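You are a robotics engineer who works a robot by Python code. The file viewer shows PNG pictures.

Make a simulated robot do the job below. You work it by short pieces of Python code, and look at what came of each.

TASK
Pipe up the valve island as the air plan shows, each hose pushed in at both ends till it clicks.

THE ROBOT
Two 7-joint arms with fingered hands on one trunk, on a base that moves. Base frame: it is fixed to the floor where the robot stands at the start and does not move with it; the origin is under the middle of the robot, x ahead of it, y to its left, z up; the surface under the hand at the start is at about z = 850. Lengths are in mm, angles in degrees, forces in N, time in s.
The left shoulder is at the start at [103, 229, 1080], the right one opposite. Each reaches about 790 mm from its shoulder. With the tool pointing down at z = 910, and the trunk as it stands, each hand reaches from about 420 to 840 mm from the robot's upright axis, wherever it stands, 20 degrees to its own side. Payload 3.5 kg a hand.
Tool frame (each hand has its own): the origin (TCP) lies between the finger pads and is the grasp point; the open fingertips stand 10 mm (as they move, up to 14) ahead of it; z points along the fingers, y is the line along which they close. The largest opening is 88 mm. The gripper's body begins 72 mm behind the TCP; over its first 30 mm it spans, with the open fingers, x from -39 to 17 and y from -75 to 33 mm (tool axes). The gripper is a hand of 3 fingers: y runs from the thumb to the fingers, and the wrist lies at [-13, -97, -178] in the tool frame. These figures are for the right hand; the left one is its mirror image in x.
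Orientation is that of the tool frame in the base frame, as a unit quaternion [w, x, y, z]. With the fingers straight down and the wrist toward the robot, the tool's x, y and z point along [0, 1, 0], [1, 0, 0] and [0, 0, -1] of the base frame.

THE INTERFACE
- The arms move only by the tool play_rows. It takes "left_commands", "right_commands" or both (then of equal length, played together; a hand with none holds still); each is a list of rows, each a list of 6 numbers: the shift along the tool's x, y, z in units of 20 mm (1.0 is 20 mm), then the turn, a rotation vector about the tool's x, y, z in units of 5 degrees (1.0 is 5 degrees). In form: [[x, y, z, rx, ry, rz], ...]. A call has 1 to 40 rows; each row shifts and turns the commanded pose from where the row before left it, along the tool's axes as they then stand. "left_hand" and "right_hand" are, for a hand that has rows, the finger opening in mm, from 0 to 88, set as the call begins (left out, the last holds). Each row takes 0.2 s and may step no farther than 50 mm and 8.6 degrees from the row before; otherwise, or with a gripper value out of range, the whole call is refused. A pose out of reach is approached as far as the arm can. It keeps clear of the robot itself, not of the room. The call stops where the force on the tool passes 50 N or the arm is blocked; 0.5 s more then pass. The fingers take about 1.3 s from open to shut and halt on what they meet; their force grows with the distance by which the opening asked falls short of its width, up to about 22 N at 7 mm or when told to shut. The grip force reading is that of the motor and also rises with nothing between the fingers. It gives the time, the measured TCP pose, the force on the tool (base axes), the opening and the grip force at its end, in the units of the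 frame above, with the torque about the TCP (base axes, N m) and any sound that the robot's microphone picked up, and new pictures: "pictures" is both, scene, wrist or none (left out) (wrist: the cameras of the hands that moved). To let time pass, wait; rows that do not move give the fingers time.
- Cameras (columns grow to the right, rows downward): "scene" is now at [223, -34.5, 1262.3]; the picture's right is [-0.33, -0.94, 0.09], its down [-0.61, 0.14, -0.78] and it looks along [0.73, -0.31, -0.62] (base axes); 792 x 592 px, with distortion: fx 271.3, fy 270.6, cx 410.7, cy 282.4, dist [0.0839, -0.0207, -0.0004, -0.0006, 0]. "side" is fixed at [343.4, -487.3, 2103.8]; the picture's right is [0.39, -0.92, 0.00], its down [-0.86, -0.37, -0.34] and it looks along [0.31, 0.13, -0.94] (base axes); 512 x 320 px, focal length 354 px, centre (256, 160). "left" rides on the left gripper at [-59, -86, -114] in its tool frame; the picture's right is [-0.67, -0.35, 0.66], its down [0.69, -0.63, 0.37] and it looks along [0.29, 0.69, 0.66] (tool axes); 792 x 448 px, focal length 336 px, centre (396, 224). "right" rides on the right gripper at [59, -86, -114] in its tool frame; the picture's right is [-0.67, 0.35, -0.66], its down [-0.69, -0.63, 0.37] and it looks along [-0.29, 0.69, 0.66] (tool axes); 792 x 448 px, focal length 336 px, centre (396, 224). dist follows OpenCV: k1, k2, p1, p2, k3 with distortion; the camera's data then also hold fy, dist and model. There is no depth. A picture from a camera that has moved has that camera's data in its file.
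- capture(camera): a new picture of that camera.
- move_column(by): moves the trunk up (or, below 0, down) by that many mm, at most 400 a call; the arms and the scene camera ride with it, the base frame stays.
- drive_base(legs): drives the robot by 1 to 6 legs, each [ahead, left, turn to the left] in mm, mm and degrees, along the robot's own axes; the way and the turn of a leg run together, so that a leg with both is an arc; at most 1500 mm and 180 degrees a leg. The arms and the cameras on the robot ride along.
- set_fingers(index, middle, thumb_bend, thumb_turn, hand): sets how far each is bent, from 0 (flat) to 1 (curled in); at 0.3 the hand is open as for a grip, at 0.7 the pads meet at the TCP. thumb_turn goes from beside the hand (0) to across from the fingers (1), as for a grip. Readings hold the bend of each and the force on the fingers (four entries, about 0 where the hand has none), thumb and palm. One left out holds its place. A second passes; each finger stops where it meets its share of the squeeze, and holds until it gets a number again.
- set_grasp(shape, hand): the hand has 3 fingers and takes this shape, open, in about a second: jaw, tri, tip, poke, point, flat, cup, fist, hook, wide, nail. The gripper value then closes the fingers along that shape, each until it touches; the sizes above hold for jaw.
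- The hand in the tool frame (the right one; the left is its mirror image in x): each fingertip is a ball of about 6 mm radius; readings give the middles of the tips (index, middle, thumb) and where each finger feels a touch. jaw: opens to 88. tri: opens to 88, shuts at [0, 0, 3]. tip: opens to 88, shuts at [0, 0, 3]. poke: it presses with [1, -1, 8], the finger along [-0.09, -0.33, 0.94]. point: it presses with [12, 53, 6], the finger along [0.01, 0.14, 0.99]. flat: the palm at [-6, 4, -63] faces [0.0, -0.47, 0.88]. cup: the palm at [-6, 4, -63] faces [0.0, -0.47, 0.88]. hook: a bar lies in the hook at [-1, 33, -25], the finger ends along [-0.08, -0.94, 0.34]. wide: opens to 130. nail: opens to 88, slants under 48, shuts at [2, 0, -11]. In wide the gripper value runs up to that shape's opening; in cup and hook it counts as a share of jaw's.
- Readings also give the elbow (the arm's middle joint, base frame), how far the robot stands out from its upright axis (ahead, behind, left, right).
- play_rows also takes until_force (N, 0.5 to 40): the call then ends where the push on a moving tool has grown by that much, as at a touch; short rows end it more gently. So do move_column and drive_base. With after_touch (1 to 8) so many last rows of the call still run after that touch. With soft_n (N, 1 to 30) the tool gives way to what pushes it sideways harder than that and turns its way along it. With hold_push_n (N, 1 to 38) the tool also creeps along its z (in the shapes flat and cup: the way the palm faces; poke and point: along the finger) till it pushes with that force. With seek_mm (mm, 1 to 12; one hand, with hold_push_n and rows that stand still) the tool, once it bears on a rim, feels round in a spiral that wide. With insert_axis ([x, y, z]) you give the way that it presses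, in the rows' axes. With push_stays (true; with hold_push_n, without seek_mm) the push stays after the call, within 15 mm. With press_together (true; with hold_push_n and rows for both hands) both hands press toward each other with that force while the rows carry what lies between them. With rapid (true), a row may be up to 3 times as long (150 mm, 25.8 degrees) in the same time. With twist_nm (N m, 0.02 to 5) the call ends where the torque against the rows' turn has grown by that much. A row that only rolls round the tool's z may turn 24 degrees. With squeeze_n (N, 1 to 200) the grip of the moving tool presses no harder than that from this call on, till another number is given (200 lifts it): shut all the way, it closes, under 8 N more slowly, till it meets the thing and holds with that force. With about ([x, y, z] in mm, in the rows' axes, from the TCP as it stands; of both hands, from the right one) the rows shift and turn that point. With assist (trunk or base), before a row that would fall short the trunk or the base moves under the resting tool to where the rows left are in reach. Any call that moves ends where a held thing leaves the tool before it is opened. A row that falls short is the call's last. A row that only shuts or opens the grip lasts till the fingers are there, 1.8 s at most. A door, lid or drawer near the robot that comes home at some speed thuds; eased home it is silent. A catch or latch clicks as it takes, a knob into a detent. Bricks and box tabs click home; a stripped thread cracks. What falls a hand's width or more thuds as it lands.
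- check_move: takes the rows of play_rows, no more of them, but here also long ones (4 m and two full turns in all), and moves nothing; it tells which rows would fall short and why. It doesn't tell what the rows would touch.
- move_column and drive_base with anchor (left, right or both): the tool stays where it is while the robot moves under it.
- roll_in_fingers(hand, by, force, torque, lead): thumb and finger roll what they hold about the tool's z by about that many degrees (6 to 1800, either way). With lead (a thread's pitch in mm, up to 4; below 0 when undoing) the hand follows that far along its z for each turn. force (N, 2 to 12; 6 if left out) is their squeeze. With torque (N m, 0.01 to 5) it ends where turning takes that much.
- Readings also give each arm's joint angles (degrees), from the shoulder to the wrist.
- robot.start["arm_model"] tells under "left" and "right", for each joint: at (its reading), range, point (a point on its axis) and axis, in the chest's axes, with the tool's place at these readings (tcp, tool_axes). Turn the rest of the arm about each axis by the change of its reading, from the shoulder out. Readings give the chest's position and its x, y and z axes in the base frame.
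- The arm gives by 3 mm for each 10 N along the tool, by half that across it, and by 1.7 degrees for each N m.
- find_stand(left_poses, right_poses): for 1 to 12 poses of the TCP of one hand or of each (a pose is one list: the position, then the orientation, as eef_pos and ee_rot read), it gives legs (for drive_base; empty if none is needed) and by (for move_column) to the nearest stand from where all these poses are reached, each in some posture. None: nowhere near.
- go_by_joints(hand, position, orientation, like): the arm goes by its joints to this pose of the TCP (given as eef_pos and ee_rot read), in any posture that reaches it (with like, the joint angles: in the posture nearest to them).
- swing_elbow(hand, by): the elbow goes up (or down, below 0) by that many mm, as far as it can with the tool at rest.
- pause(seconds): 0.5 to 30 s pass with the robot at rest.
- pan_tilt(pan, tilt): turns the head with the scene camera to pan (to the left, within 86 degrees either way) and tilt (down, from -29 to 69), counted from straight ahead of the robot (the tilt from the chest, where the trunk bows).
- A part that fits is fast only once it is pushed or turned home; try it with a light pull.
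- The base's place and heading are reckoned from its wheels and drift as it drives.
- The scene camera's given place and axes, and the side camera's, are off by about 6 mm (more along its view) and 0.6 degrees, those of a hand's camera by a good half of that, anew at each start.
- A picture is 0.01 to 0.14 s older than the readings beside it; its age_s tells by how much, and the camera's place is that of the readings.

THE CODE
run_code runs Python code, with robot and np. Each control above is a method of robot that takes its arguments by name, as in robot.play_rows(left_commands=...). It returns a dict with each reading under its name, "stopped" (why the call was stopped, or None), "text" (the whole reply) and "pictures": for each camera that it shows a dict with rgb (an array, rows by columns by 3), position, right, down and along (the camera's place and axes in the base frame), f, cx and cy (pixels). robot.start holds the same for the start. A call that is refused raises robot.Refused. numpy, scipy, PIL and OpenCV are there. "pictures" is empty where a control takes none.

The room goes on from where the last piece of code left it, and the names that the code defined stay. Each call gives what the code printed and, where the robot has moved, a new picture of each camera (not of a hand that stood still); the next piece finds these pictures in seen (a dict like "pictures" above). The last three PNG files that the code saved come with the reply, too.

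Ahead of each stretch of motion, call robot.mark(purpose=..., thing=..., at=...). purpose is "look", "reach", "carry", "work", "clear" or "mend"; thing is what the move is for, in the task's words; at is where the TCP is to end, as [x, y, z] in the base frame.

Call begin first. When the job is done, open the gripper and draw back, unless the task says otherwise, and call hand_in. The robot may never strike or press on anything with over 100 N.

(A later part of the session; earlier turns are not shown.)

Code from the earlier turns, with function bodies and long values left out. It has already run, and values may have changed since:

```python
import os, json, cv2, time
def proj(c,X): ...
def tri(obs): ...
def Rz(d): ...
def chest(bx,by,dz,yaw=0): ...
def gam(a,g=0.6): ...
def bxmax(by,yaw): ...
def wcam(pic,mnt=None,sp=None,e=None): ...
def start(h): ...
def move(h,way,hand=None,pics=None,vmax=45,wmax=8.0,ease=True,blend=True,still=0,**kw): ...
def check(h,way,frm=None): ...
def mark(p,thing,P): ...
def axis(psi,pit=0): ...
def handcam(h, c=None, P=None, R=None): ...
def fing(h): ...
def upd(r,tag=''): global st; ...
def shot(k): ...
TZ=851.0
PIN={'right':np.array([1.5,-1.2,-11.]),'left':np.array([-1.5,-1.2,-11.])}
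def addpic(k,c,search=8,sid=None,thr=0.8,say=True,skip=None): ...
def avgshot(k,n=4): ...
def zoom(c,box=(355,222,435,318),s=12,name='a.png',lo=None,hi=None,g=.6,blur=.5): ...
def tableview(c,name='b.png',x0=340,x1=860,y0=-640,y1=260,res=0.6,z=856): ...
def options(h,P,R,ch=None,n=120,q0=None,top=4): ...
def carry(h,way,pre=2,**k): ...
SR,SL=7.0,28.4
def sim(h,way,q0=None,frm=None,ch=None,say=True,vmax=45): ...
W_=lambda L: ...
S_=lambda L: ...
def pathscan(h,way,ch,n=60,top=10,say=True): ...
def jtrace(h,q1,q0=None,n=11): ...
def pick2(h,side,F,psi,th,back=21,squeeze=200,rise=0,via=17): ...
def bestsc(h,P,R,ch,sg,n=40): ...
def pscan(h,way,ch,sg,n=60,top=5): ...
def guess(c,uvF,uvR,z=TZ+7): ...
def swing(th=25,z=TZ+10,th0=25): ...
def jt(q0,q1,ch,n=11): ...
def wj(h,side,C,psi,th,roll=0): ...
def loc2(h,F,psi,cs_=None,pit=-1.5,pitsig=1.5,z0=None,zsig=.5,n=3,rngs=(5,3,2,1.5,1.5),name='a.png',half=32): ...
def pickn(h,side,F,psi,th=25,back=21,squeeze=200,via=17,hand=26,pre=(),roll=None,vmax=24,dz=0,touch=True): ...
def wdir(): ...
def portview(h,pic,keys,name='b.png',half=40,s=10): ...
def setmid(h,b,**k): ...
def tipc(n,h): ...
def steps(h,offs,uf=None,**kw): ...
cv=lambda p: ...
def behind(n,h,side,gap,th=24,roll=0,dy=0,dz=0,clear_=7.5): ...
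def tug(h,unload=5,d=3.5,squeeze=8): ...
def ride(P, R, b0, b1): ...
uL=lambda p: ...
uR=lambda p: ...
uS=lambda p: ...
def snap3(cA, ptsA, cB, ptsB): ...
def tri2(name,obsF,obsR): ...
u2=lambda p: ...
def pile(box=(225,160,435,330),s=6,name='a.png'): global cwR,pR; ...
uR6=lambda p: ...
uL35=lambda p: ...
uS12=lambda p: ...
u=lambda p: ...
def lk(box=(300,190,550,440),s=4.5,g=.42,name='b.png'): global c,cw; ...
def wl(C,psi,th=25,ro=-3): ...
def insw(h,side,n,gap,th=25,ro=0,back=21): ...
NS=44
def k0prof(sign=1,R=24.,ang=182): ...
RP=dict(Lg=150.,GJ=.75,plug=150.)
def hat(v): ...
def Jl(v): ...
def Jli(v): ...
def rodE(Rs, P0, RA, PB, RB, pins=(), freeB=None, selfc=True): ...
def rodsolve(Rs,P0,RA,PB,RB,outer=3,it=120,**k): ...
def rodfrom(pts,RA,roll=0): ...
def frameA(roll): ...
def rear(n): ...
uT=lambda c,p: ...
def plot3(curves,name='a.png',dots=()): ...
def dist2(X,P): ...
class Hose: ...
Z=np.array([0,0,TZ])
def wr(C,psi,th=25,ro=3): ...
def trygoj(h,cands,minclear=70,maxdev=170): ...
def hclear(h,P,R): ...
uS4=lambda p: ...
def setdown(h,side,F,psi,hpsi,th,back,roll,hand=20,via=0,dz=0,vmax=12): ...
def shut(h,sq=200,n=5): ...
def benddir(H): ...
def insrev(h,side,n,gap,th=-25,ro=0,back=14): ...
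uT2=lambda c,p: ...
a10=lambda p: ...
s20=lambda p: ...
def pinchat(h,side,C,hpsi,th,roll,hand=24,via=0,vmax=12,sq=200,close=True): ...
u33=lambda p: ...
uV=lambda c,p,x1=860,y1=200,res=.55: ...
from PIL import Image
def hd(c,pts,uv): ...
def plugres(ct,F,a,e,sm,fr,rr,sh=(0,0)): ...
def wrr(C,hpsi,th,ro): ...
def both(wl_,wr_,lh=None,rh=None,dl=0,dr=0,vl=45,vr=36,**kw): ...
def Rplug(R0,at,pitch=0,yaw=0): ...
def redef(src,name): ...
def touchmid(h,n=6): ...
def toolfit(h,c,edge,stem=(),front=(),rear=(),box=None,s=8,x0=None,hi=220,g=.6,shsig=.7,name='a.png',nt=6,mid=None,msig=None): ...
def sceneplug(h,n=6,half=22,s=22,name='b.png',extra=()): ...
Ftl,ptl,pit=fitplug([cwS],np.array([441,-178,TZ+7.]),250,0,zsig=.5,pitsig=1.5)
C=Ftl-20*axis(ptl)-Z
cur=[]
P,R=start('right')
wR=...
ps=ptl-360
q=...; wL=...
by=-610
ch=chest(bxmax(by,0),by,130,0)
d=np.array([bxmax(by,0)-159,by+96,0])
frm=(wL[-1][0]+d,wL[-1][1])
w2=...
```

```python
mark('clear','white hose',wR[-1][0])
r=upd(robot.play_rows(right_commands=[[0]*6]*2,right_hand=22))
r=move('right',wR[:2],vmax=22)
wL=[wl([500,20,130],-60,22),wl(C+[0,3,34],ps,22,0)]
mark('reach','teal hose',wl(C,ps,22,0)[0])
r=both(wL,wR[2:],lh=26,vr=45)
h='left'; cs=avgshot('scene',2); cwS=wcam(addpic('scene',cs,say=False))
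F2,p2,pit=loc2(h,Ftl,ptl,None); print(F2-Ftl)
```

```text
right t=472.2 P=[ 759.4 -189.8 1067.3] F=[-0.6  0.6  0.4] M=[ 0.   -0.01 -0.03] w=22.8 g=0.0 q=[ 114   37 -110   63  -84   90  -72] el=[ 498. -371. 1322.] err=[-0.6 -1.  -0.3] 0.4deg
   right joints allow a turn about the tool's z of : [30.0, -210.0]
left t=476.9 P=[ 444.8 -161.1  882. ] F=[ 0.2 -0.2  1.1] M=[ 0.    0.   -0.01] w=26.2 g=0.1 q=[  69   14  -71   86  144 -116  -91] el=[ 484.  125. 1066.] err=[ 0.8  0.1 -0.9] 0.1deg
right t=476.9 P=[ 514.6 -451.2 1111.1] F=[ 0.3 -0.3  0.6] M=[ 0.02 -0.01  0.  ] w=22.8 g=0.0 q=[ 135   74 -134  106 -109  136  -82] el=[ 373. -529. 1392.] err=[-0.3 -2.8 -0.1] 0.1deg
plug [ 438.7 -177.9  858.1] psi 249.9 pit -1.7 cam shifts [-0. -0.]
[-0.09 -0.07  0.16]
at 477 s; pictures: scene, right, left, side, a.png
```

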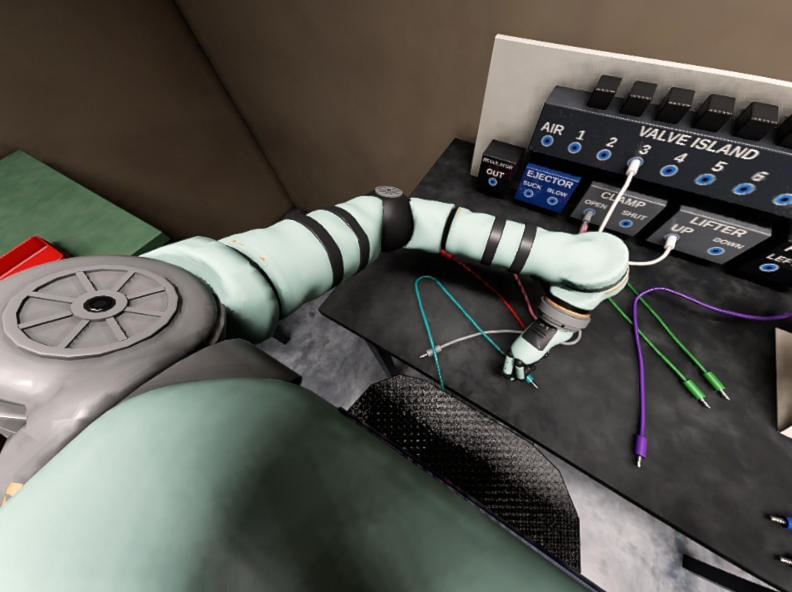

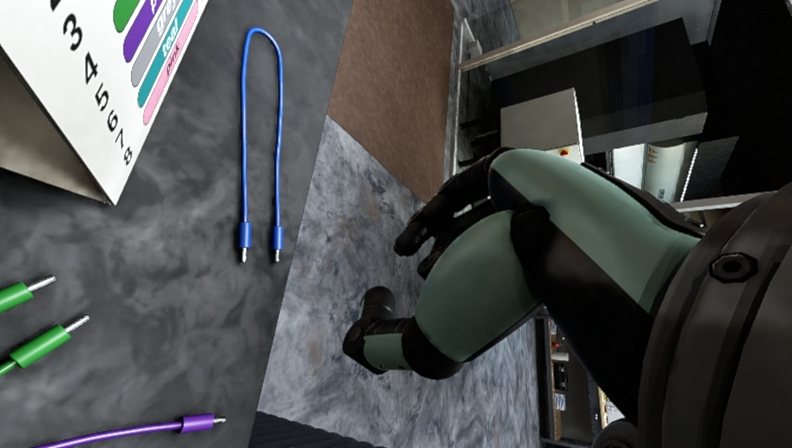

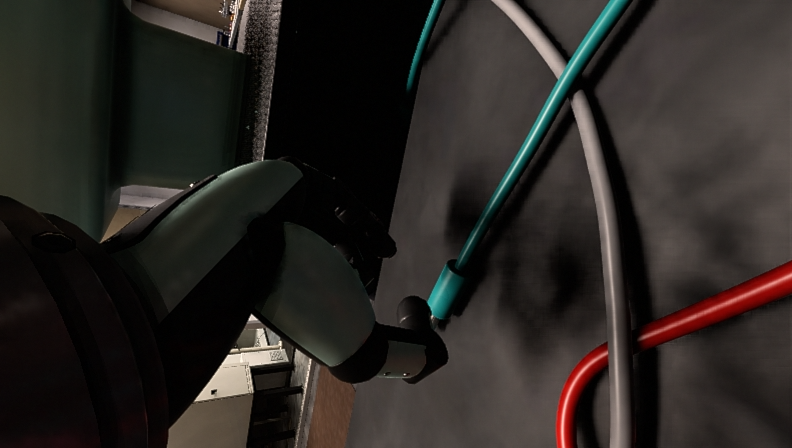

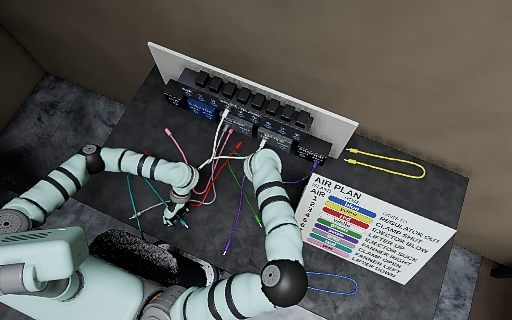

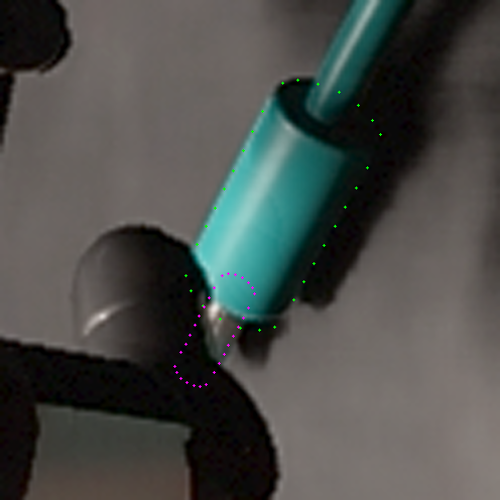

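```python
psi=248.5; C=F2-19*axis(psi); C[2]=TZ+7.8
r=pinchat(h,-1,C,psi-360,22,0,hand=26,vmax=13)
```

```text
left t=478.1 P=[ 442.9 -167.3  848.3] F=[0.5 1.3 0.5] M=[-0.01  0.03 -0.01] w=26.2 g=0.1 q=[  64   13  -71   84  138 -112  -93] el=[ 474.  127. 1046.] err=[ 0.4 -2.4 -0.9] 0.1deg
   left joints allow a turn about the tool's z of : [130.0, -210.0]
PIN [ 445.6 -161.6    7.1] off [0.1 1.4 0.7] touch None
left t=480.0 P=[ 442.8 -167.3  848.4] F=[-0.6  0.1  1. ] M=[ 0.01  0.   -0.02] w=7.9 g=21.8 q=[  64   13  -71   84  138 -112  -93] el=[ 474.  127. 1046.] err=[ 0.4 -1.  -0.8] 0.1deg
   left_mean force : [0.4, -0.08, 0.04]
   left_touch : [[-1.8, 5.1, -10.4], None, [-2.1, -7.9, -10.9]]
   right_mean force : [0.15, 0.29, 0.43]
   left joints allow a turn about the tool's z of : [130.0, -210.0]
  tips [[-3.2, 8.1, -10.4], [6.4, -3.0, -47.4], [-2.1, -12.0, -12.4]] ff [19.5, 0.0, 0.1, 0.0, 19.4, 0.1] touch [[-1.8, 5.1, -10.4], None, [-2.1, -7.9, -10.9]]
at 480 s; pictures: scene, left, side
```

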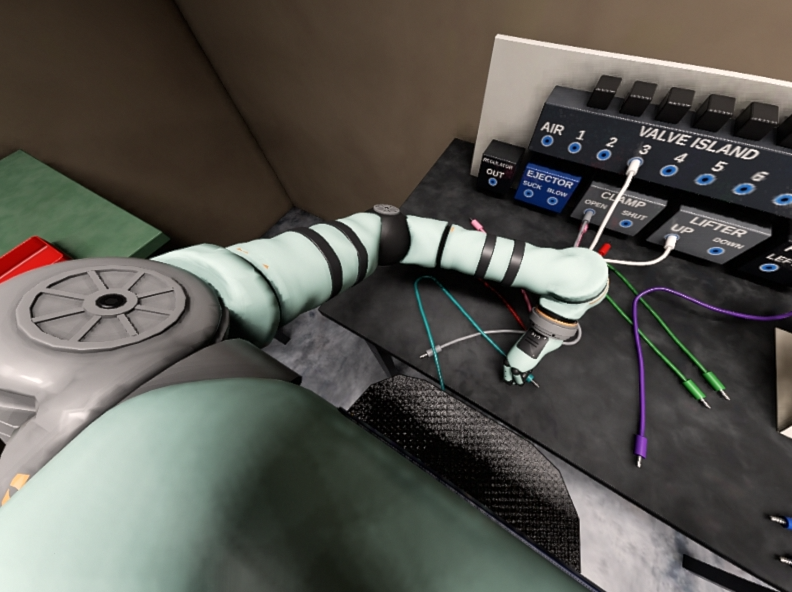

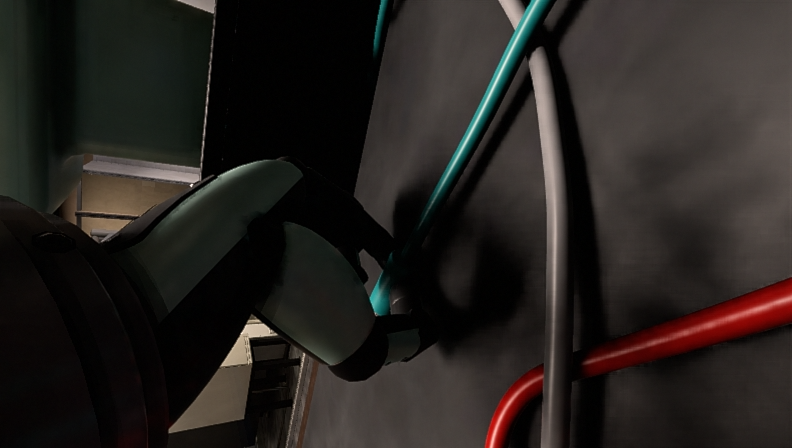

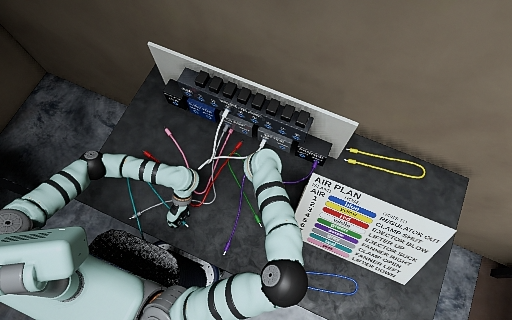

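```python
wL=[wl([450,-158,60],-110,22,2),wl([465,-150,230],-100,22,8),wl([500,-165,380],-80,22,8),wl([545,-200,445],-60,22,8)]
print(check('left',wL)); q,_=sim('left',wL)
mark('carry','teal hose',insw('left',-1,'LEFT',10,22,0)[0])
r=carry('left',wL,vmax=34)
```

```text
('every row is in reach', 11)
0 q [  64   15  -63   91  141 -121  -81] minscore 23 lim 23 arm 133 hand 48 body 114
1 q [  82   25  -53  103  154 -115  -64] minscore 10 lim 10 arm 173 hand 118 body 145
2 q [  96   24  -39   89  161 -121  -40] minscore -107 lim 3 arm 271 hand 278 body 134
3 q [ 103   13  -26   71  153 -135  -19] minscore 3 lim 3 arm 308 hand 330 body 136
rows 17
left t=483.9 P=[ 547.4 -206.  1287.1] F=[-0.6 -0.9 -1. ] M=[-0.02  0.    0.01] w=7.2 g=21.9 q=[ 112   26  -49   72  160 -112  -38] el=[ 496.  113. 1325.] err=[-0.5 -1.3  0.8] 0.3deg
   left_touch : [[-2.5, 5.1, -11.7], None, [-1.6, -8.7, -11.6]]
   left joints allow a turn about the tool's z of : [10.0, -210.0]
  tips [[-3.2, 8.1, -10.4], [6.7, -2.1, -48.9], [-2.1, -12.0, -12.4]] ff [19.4, 0.0, 0.0, 0.1, 18.8, 0.0] touch [[-2.5, 5.1, -11.7], None, [-1.6, -8.7, -11.6]]
at 484 s; pictures: scene, left, side
```

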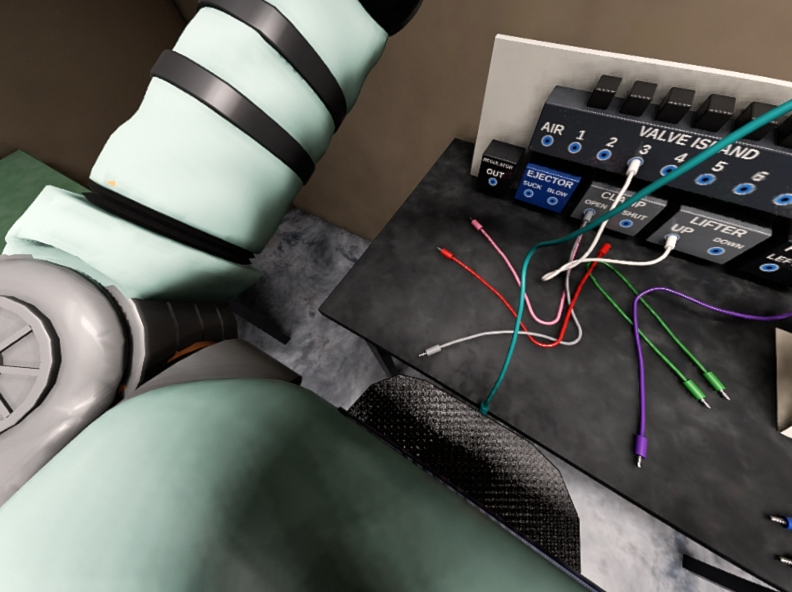

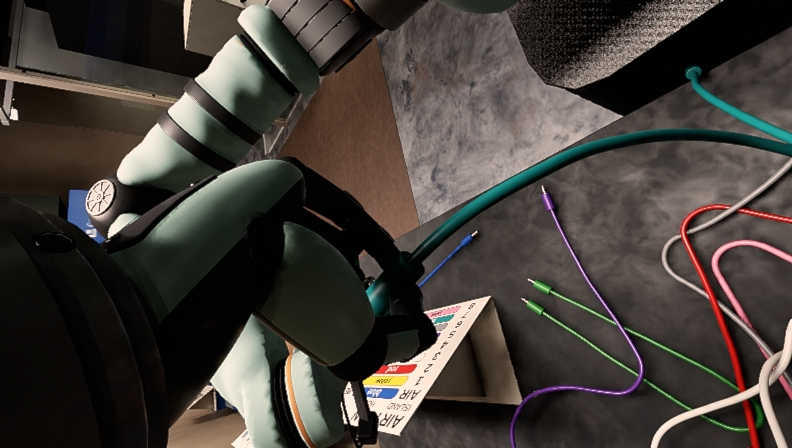

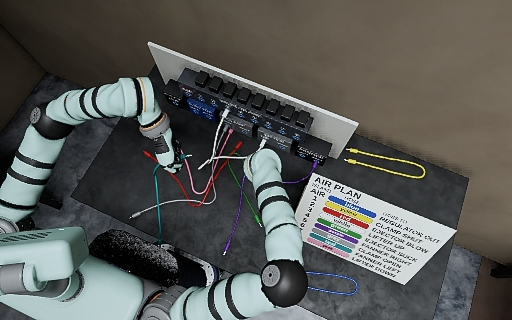

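```python
cs=avgshot('scene',1); cwS=wcam(addpic('scene',cs,say=False)); cl=shot('left'); cwL=handcam('left',cl)
Image.fromarray(cv2.resize(gam(cs['rgb'][330:450,430:550],.7),None,fx=7,fy=7,interpolation=cv2.INTER_CUBIC)).save('a.png')
Image.fromarray(cv2.resize(gam(cl['rgb'][20:140,640:760],.7),None,fx=7,fy=7,interpolation=cv2.INTER_CUBIC)).save('b.png')
```

```text
at 487 s; pictures: a.png, b.png
```

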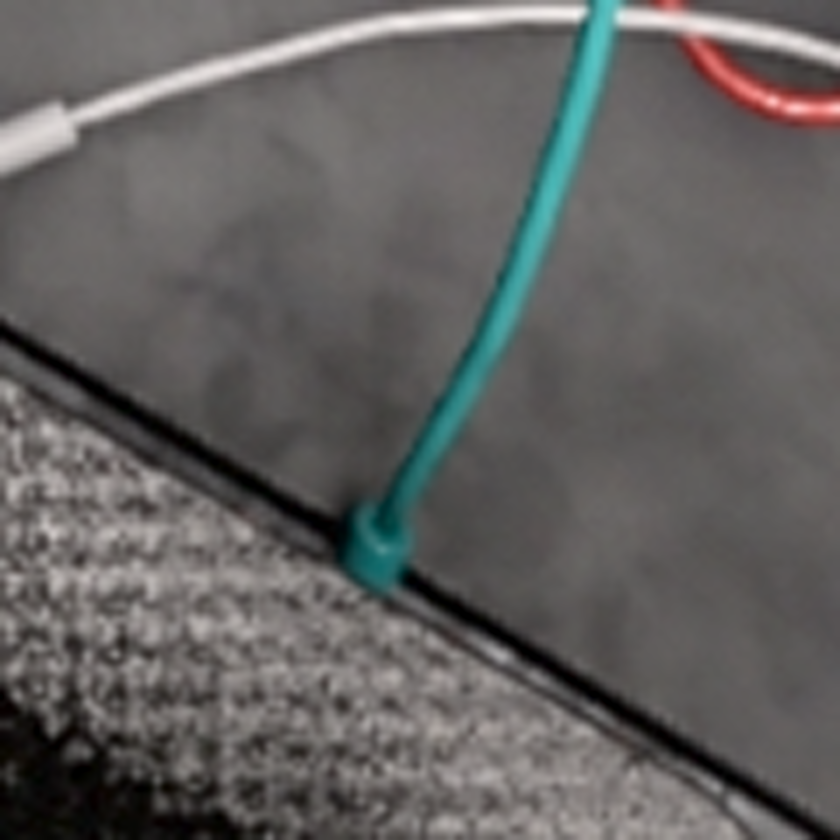

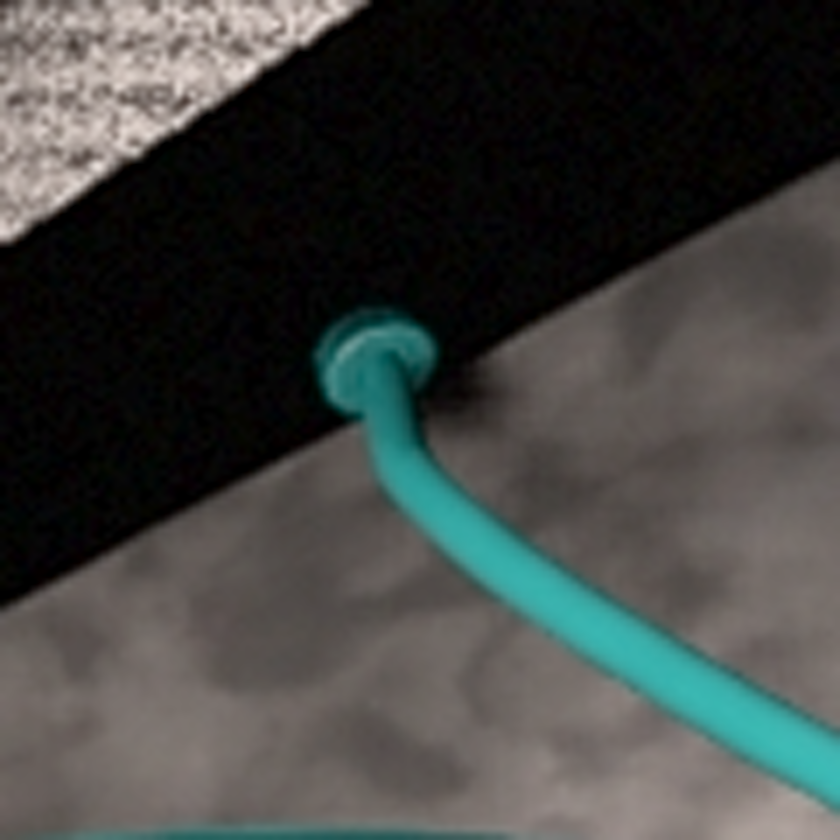

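```python
X,e=tri([(cwS,np.array([484,405.7])),(cwL,np.array([694.6,72.1]))]); print((X-Z).round(),e)
cd=shot('side'); cwD=wcam(addpic('side',cd,say=False))
X,e=tri([(cwS,np.array([527,254.])),(cwD,np.array([156,167.]))]); print((X-Z).round(),e)
for Cc in ([545,-200,500],[560,-200,520],[580,-180,520]):
    print(Cc,check('left',[wl(Cc,-60,22,8)]))
```

```text
[ 360. -122.   17.] [array([0.3, 0.2]), array([ 0.7, -0.3])]
[542. -71. 206.] [array([-2.3, -4.9]), array([1.2, 2.2])]
[545, -200, 500] ('every row is in reach', 2)
[560, -200, 520] ('every row is in reach', 2)
[580, -180, 520] ('left hand would fall short: row 2 (row 2: joint 5 at its end (1 is at the shoulder); short by 13.0 mm and 0.0 degrees; another posture of the arm reaches the last pose; with assist the robot looks for a place from which the rows are in reach)', 2)
at 489 s; pictures: scene, side
```

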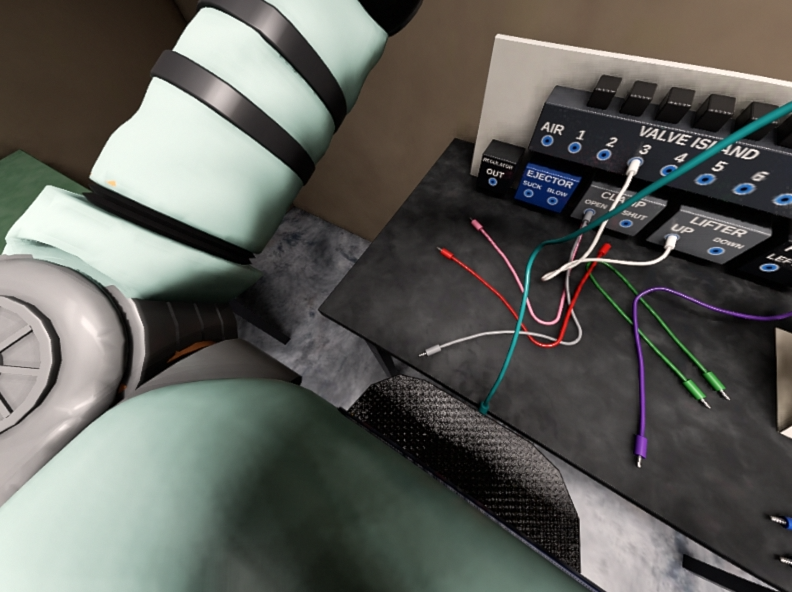

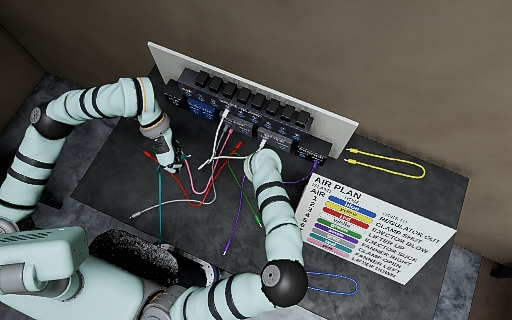

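```python
wL=[wl([525,-205,520],-52,22,10)]
print(check('left',wL)); 
r=move('left',wL,vmax=18); fing('left')
def hangpics(name='a.png'):
    cs=shot('scene'); cl=shot('left'); return cs,cl
```

```text
('every row is in reach', 2)
left t=494.0 P=[ 526.6 -206.8 1361.5] F=[-0.4 -0.6 -0.6] M=[-0.04  0.02  0.01] w=7.1 g=22.0 q=[ 123   25  -47   65  163 -117  -26] el=[ 472.   98. 1377.] err=[-2.2  2.2  0.2] 0.3deg
   left_touch : [[-2.9, 5.2, -11.1], None, [-3.0, -9.2, -12.5]]
   left joints allow a turn about the tool's z of : [0.0, -200.0]
  tips [[-3.2, 6.7, -11.6], [6.7, -2.1, -48.9], [-2.9, -12.6, -11.6]] ff [20.7, 0.1, 0.0, 0.0, 20.4, 0.0] touch [[-2.9, 5.2, -11.1], None, [-3.0, -9.2, -12.5]]
at 494 s; pictures: scene, left, side
```

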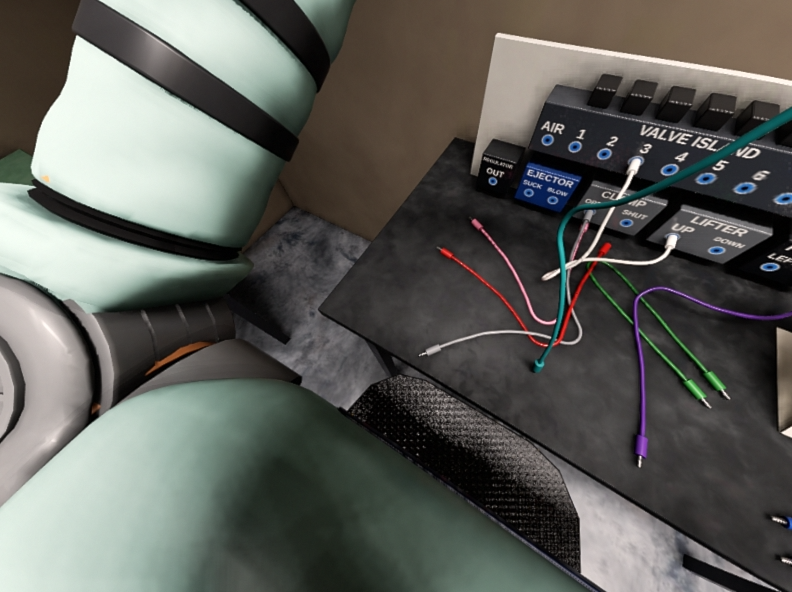

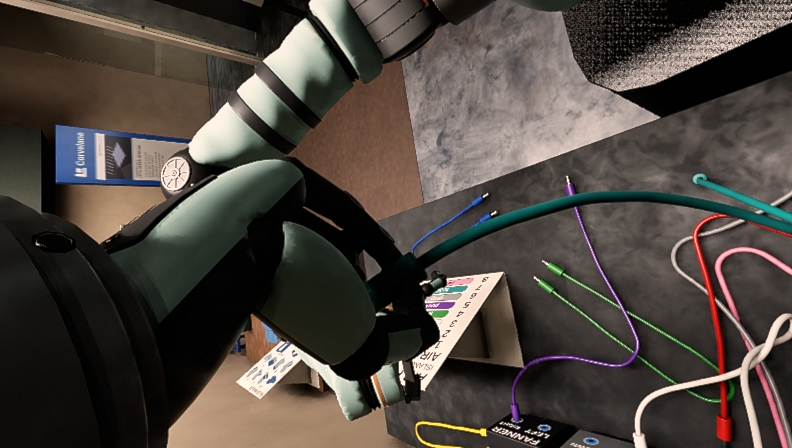

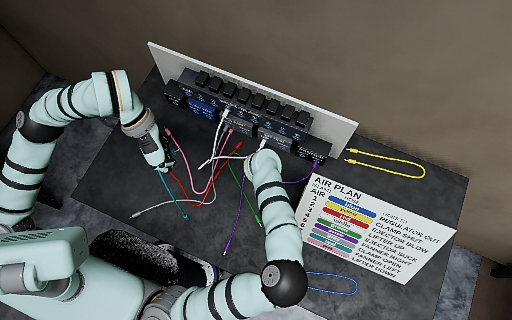

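```python
def findcol(c,uv,rad,fn):
    a=c['rgb'].astype(float); x,y=int(uv[0]),int(uv[1]); p=a[y-rad:y+rad,x-rad:x+rad]; m=fn(p); yy,xx=np.nonzero(m); return np.array([xx.mean()+x-rad,yy.mean()+y-rad])
cs=shot('scene'); cwS=wcam(addpic('scene',cs,say=False)); cl=shot('left'); cwL=handcam('left',cl); cd=shot('side'); cwD=wcam(addpic('side',cd,say=False))
im=np.hstack([cv2.resize(gam(cs['rgb'][190:400,490:630],.8),None,fx=4,fy=4,interpolation=cv2.INTER_CUBIC),cv2.resize(gam(cl['rgb'][100:310,650:790],.8),None,fx=4,fy=4,interpolation=cv2.INTER_CUBIC),cv2.resize(gam(cd['rgb'][135:240,145:215],.8),None,fx=8,fy=8,interpolation=cv2.INTER_CUBIC)])
Image.fromarray(im).save('a.png')
```

```text
at 497 s; pictures: a.png
```

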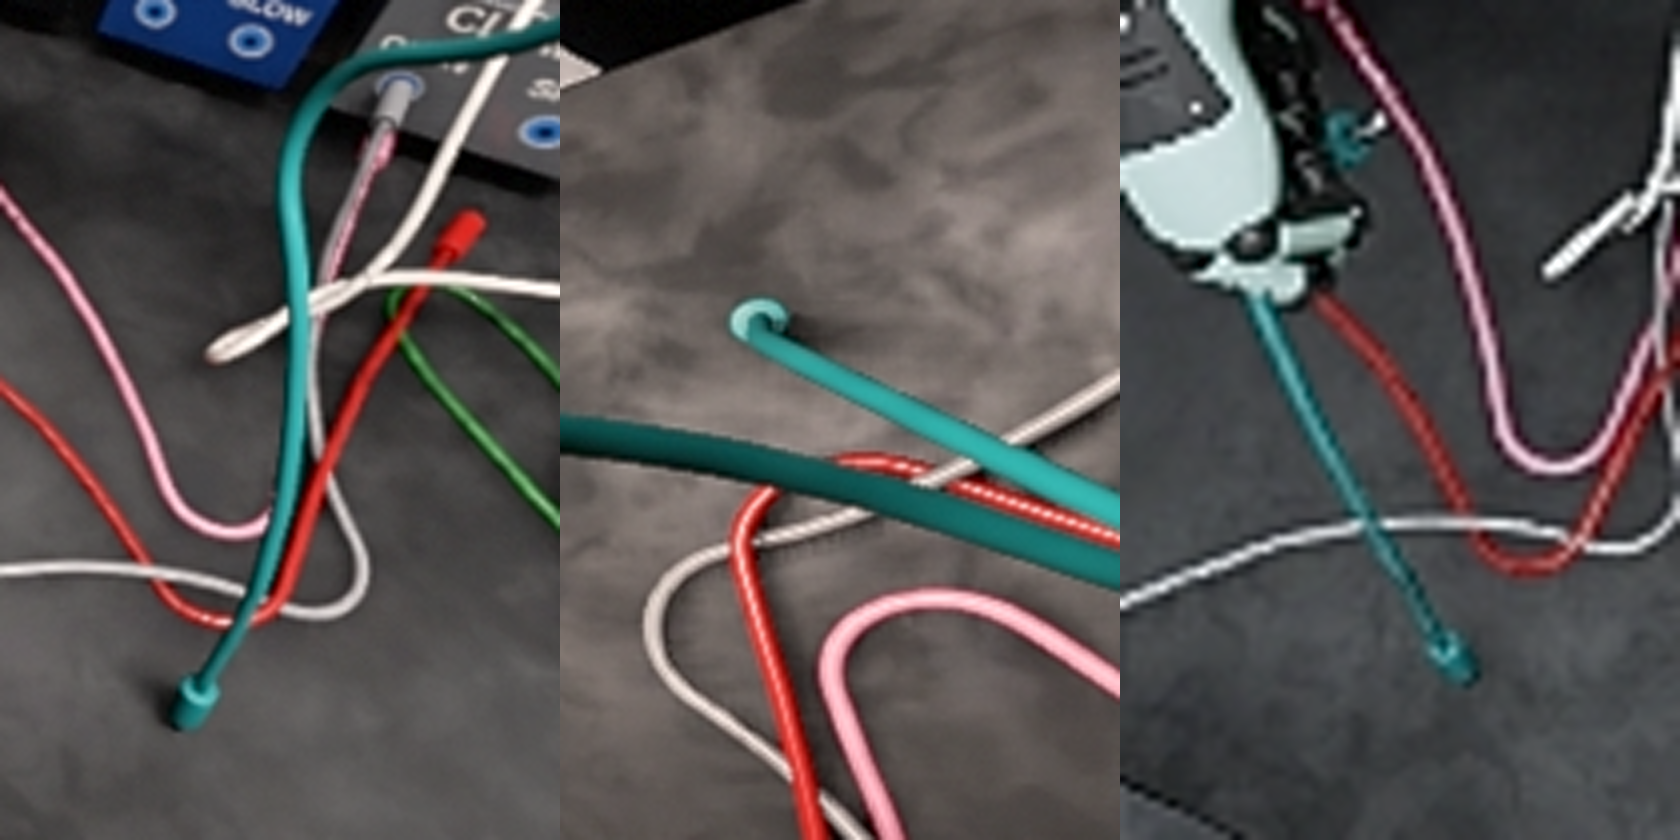

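```python
X,e=tri([(cwS,np.array([490+199/4-.5,190+690/4-.5])),(cwL,np.array([650+(760-560)/4-.5,100+320/4-.5])),(cwD,np.array([145+(1445-1120)/8-.5,135+650/8-.5]))]); print((X-Z).round(),e)
XA=X
P,R=start('left'); Pp=P+R@PIN['left']; print((Pp-Z).round())
Lg0=RP['Lg']
for Lg in (170,140,120,100):
    RP['Lg']=Lg
    RA=Rz(-52+180); P0=Pp-9*axis(-52)+[0,0,300]
    pts=P0+np.array([[0,0,0],[-100,0,-60],[-140,0,-200],[-140,-10,-450.]])@Rz(-52).T
    Rs,_,ln=rodfrom(pts,RA); Rs=rodsolve(Rs,P0,RA,None,None,outer=12); X=rodE(Rs,P0,RA,None,None)[2]-[0,0,300]
    print(Lg,'mid',(X[len(X)//2]-Z).round(),'end',(X[-1]-Z).round(),Rs[-1][:,0].round(2),proj(cwS,X[len(X)//2]).round())
RP['Lg']=Lg0
h='left'; c=avgshot(h,4); zoom(c,(340,225,450,335),10,'a.png',hi=110,g=.55)
```

```text
[ 463. -172.   44.] [array([-0. ,  0.4]), array([-0.2,  0.1]), array([-0.1, -0.2])]
[ 525. -205.  520.]
170 mid [413. -23. 368.] end [ 454. -188.  177.] [ 0.16 -0.47 -0.86] [[475. 220.]]
140 mid [472. -52. 323.] end [ 445. -178.  101.] [-0.04 -0.28 -0.96] [[521. 220.]]
120 mid [506. -88. 302.] end [ 452. -168.   63.] [-0.08 -0.13 -0.99] [[561. 224.]]
100 mid [ 518. -122.  287.] end [ 469. -167.   37.] [-0.04 -0.04 -1.  ] [[593. 237.]]
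at 497 s; pictures: a.png
```

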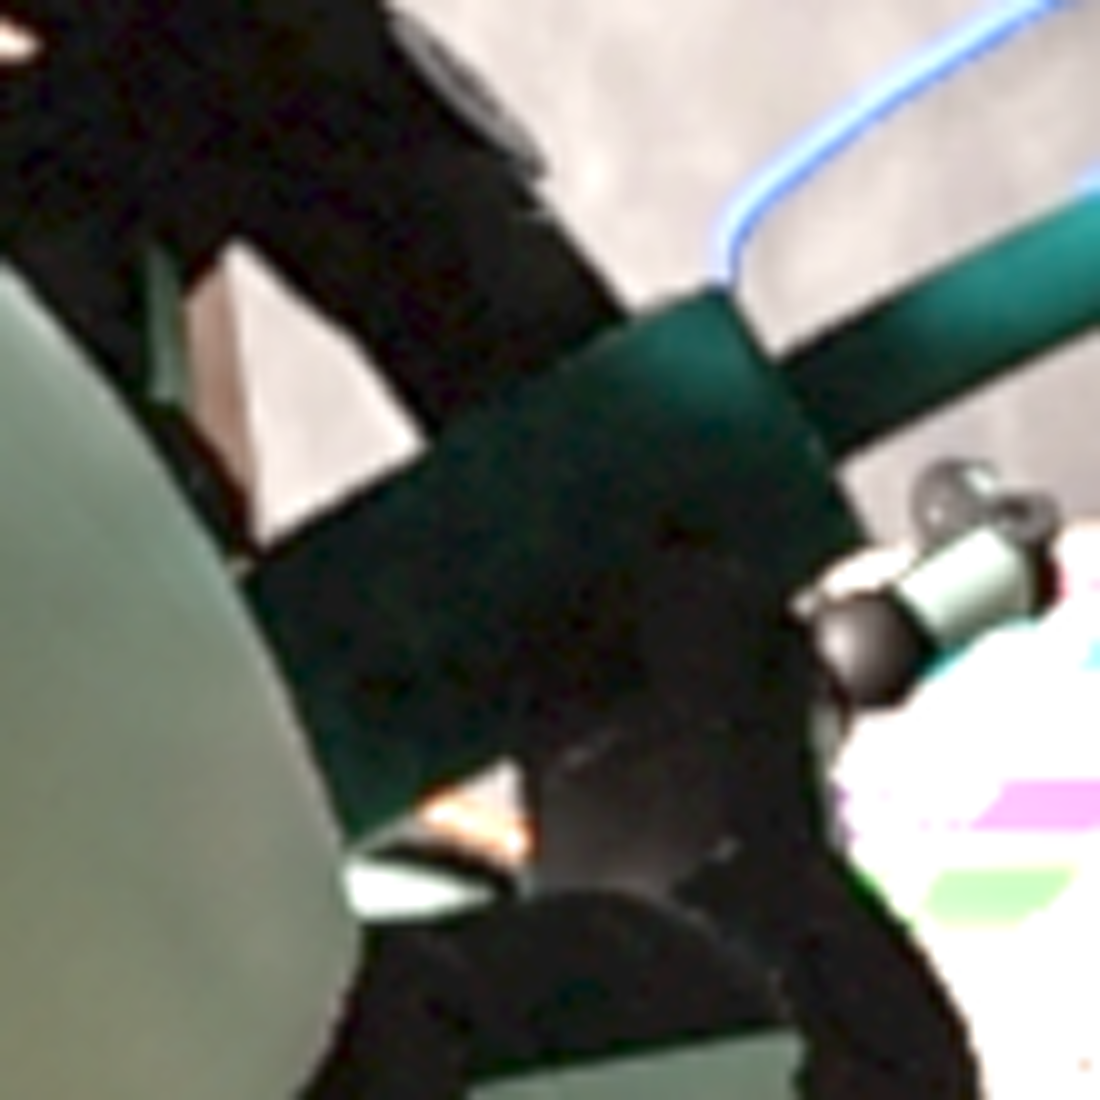

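```python
LB=(340,225,450,335)
Ft,at=toolfit(h,c,[(280,535),(400,462),(640,316),(700,285),(360,850),(430,812),(500,762),(750,320),(850,490)],(),(),(),LB,10,x0=(np.array([-20,-1,-15.]),np.array([-1,0,-.3])),hi=110,nt=1)
P,R=start(h); print((R@at).round(2))
for Cc,ps,th in (([525,-215,550],-45,22),([520,-230,550],-35,22),([530,-230,545],-45,10),([540,-230,550],-30,10),([520,-250,555],-45,22)):
    print(Cc,ps,th,check('left',[wl(Cc,ps,th,10)]))
```

```text
front [-12.7  -3.   -9.4] axis [-0.97 -0.09  0.22] +- [5.5 3.2] lean 12.6 yaw -5.4 shift/bias [-0.  -0.1 -0.5] tip [-27.8  -4.4  -6. ] +- [0.7 1.5 2.3]
  res [-0.  -0.1 -0.3  0.1  0.1  0.8 -1.2  0.1 -0.2 -0.1 -0.1 -0.1  0.1 -0.3 -1.1  0.2 -1. ] pinch behind front 10.1 mid [ -3.   -2.  -11.8] 1
[-0.36  0.76 -0.54]
[525, -215, 550] -45 22 ('every row is in reach', 1)
[520, -230, 550] -35 22 ('every row is in reach', 3)
[530, -230, 545] -45 10 ("left hand would fall short: row 2 (row 2: the arm would meet the robot's body; short by 6.0 mm and 3.0 degrees; another posture of the arm reaches the last pose; with assist the robot looks for a place from which the rows are in reach)", 2)
[540, -230, 550] -30 10 ('every row is in reach', 4)
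[520, -250, 555] -45 22 ('every row is in reach', 2)
at 497 s; pictures: scene, side, a.png
```

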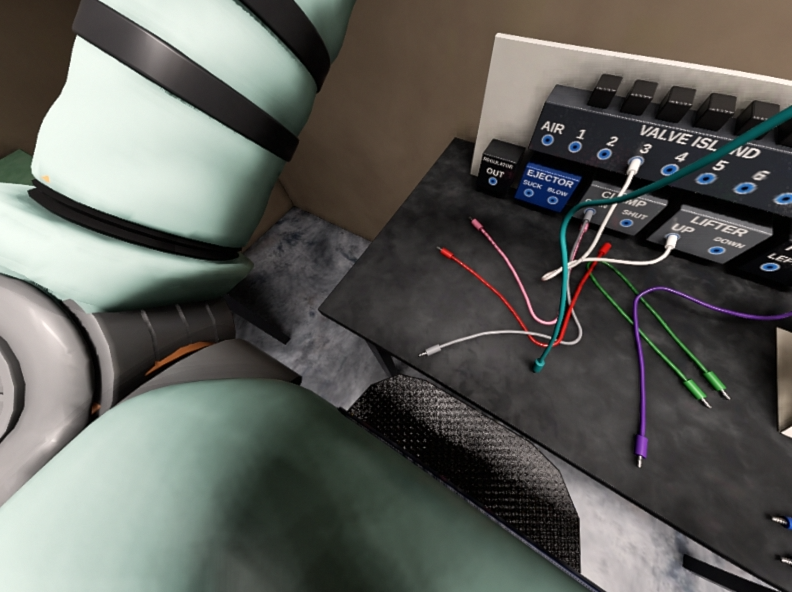

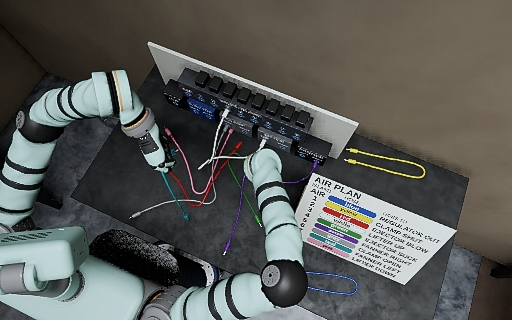

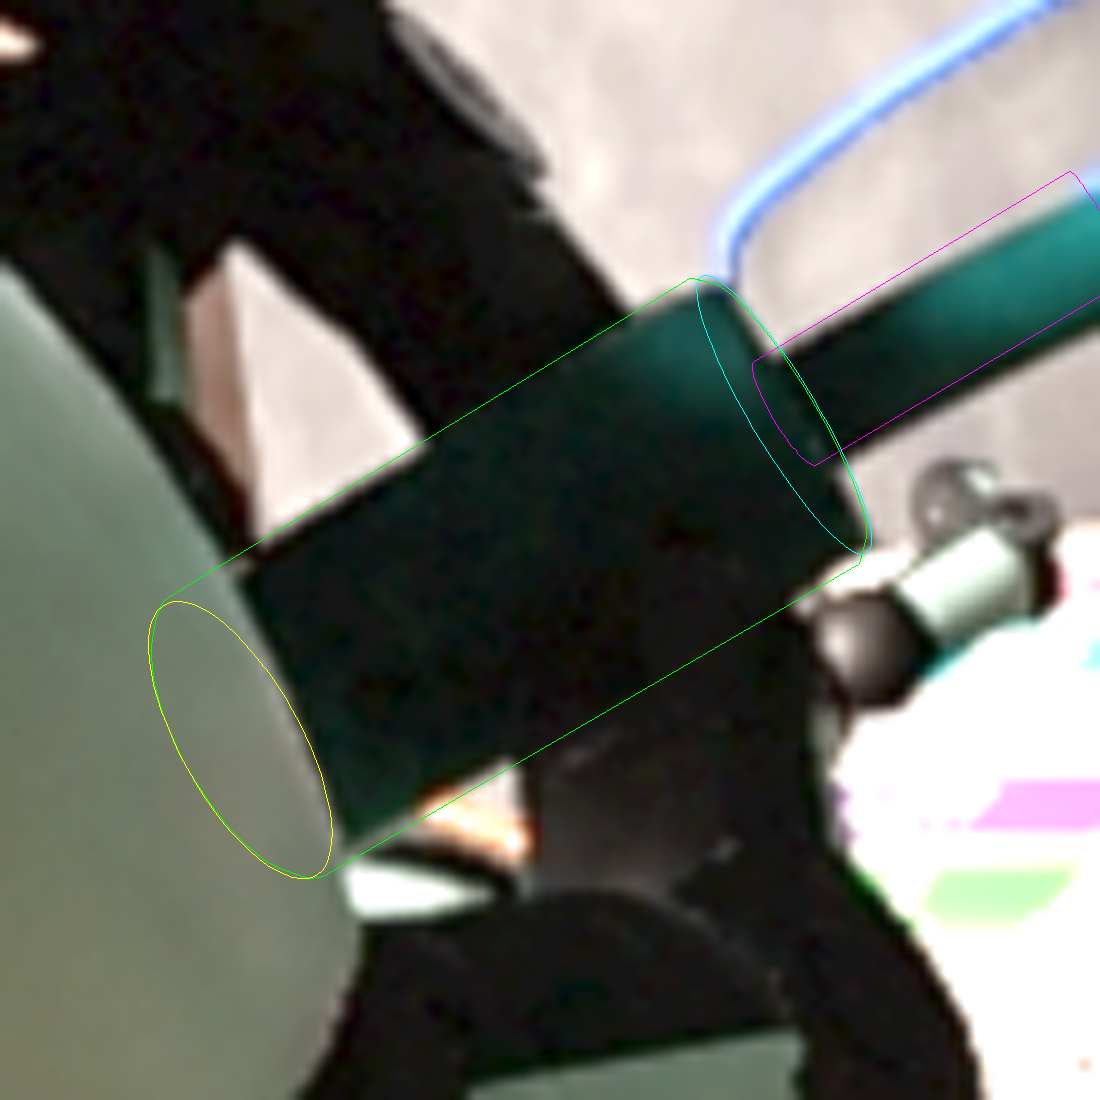

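```python
Ft,at=Ft-SL*at,-at; print(Ft,at)
cr=avgshot('right',2); cwR=handcam('right',cr)
tableview(cwR,'a.png',330,700,-950,-300,.55,TZ+4)
```

```text
[ 14.89  -0.35 -15.61] [ 0.97  0.09 -0.22]
at 497 s; pictures: a.png
```

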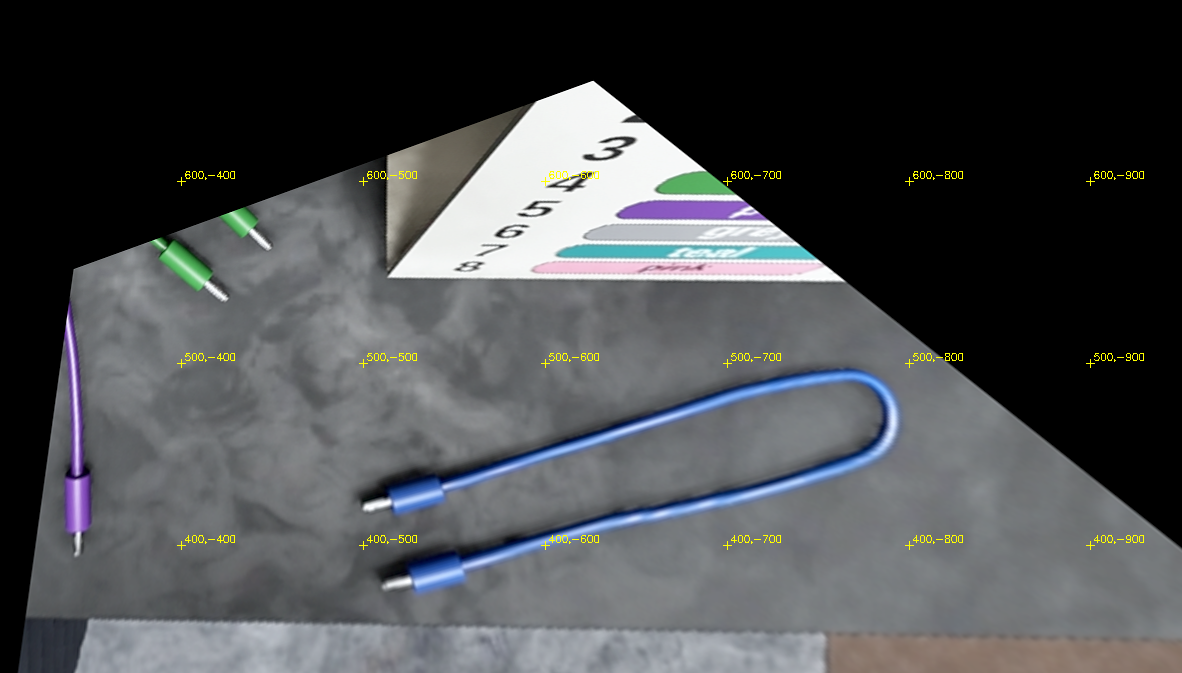

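```python
RP['Lg']=135
cur=[]
for A_,col in (((517,-715),(0,255,255)),((515,-690),(255,255,0)),((510,-660),(255,0,255))):
    pts=np.array([[700,-455,30],[560,-455,4],[525,-490,4],[520,-580,4],[A_[0],A_[1],7.]])+Z
    pins=[(NS,pts[-1],(2e-5,np.ones(3)))]
    Ht=Hose('LEFT',0,pts,pins); X=Ht.X; cur.append((X+[0,200,0],col)); print(A_,'mid',(X[NS//2]-Z).round(),'dir',Ht.Rs[-1][:,0].round(2),'E',round(Ht.E*1e3,1),'pin force',((X[-1]-pts[-1])*2e-5*135**3).round())
card=np.array([[745,-511,0],[547,-511,0],[547,-800,0]])+Z+[0,200,0]
plot3(cur+[(card,(255,255,255))],dots=[(np.array([[545,-212,7],[575,-237,7.]])+Z,(0,255,0))])
```

```text
(517, -715) mid [ 540. -456.    3.] dir [-0.29 -0.96  0.01] E 10.4 pin force [  95.  113. -172.]
(515, -690) mid [ 543. -432.    3.] dir [-0.3  -0.96  0.01] E 9.5 pin force [  86.   82. -172.]
(510, -660) mid [ 549. -404.    3.] dir [-0.32 -0.95  0.01] E 8.9 pin force [  77.   50. -171.]
at 497 s; pictures: a.png
```

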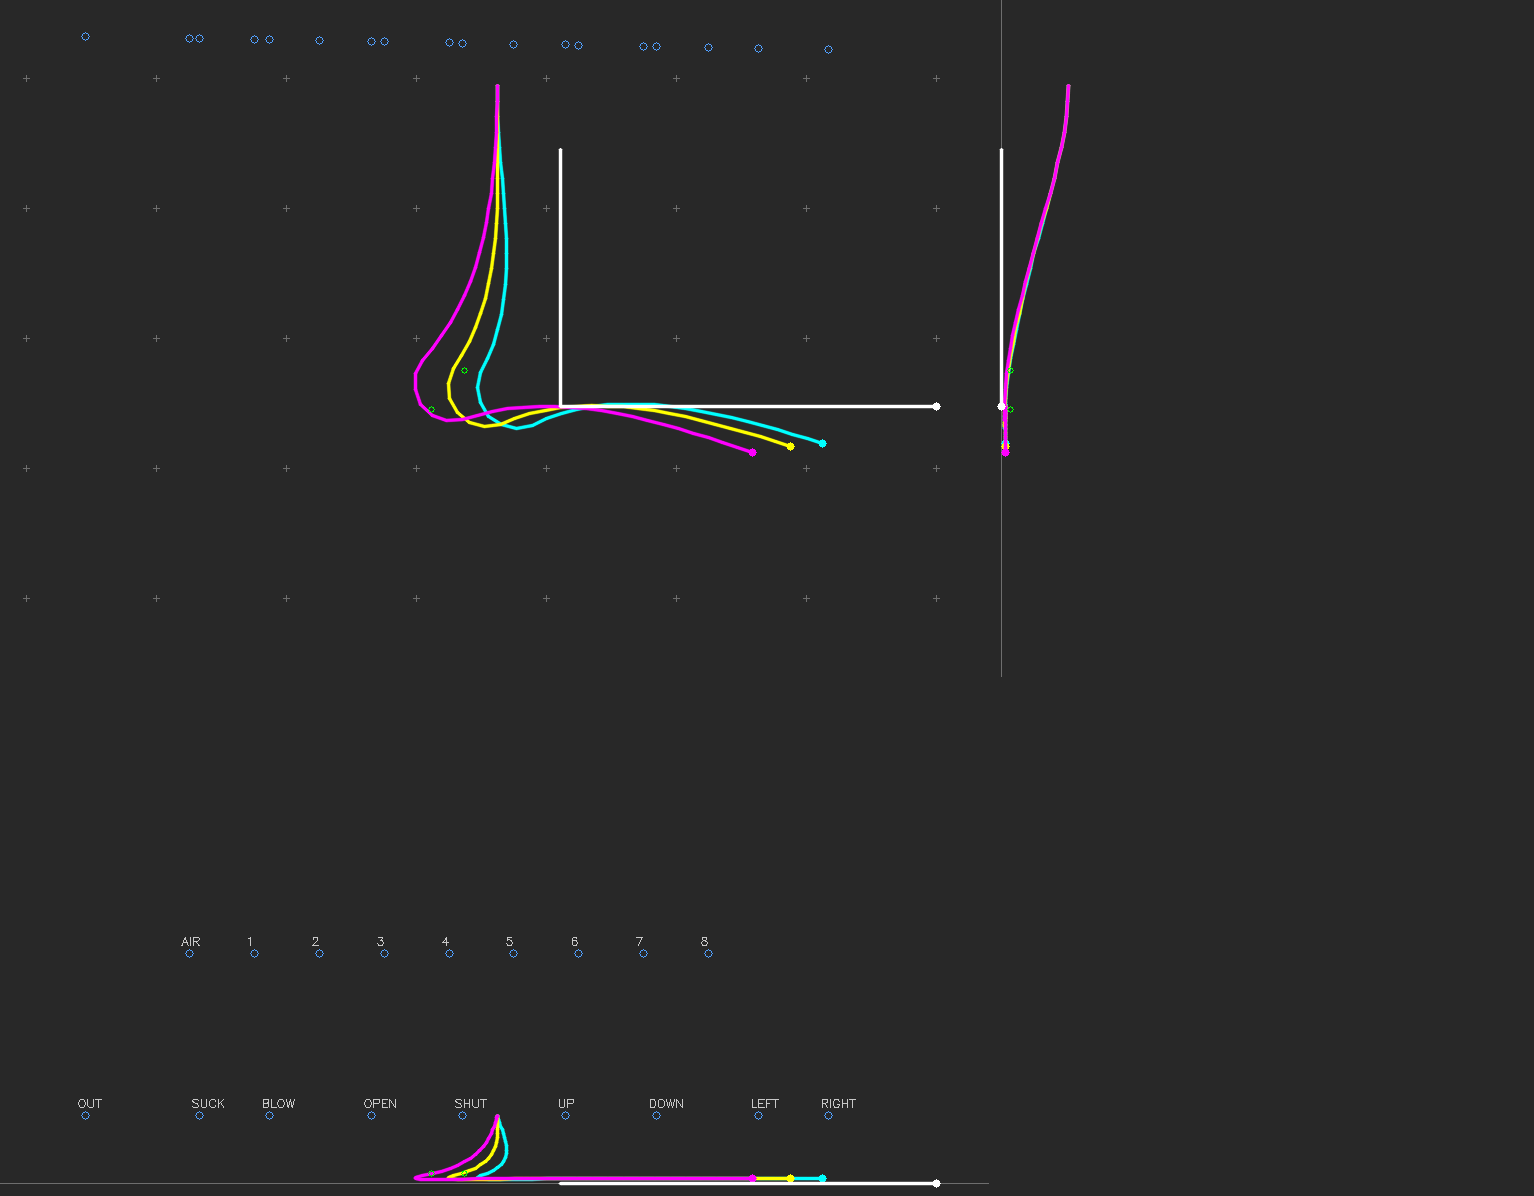

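```python
for Cc,ps in (([570,-235,552],-42),([560,-240,552],-45),([550,-240,552],-45)):
    t_,n_=check('left',[wl(Cc,ps,22,10)]); print(Cc,t_)
    if t_.startswith('every'): break
r=move('left',[wl(Cc,ps,22,10)],vmax=18); fing('left')
print(bxmax(-620,0),bxmax(-650,0))
```

```text
[570, -235, 552] every row is in reach
left t=498.8 P=[ 572.7 -239.4 1395.5] F=[ 0.  -0.3 -1. ] M=[-0.03 -0.05 -0.01] w=7.1 g=21.7 q=[ 131   11  -36   33  153 -131  -24] el=[ 441.   19. 1393.] err=[-1.7 -1.   2.2] 0.2deg
   left_touch : [[-3.1, 4.9, -11.2], None, [-2.3, -9.0, -12.1]]
   left joints allow a turn about the tool's z of : [0.0, -180.0]
  tips [[-3.2, 6.7, -11.6], [6.7, -2.1, -48.9], [-2.9, -12.6, -11.6]] ff [20.9, 0.0, 0.1, 0.0, 20.7, 0.0] touch [[-3.1, 4.9, -11.2], None, [-2.3, -9.0, -12.1]]
150.98152203886784 150.39831830636396
at 499 s; pictures: scene, left, side
```

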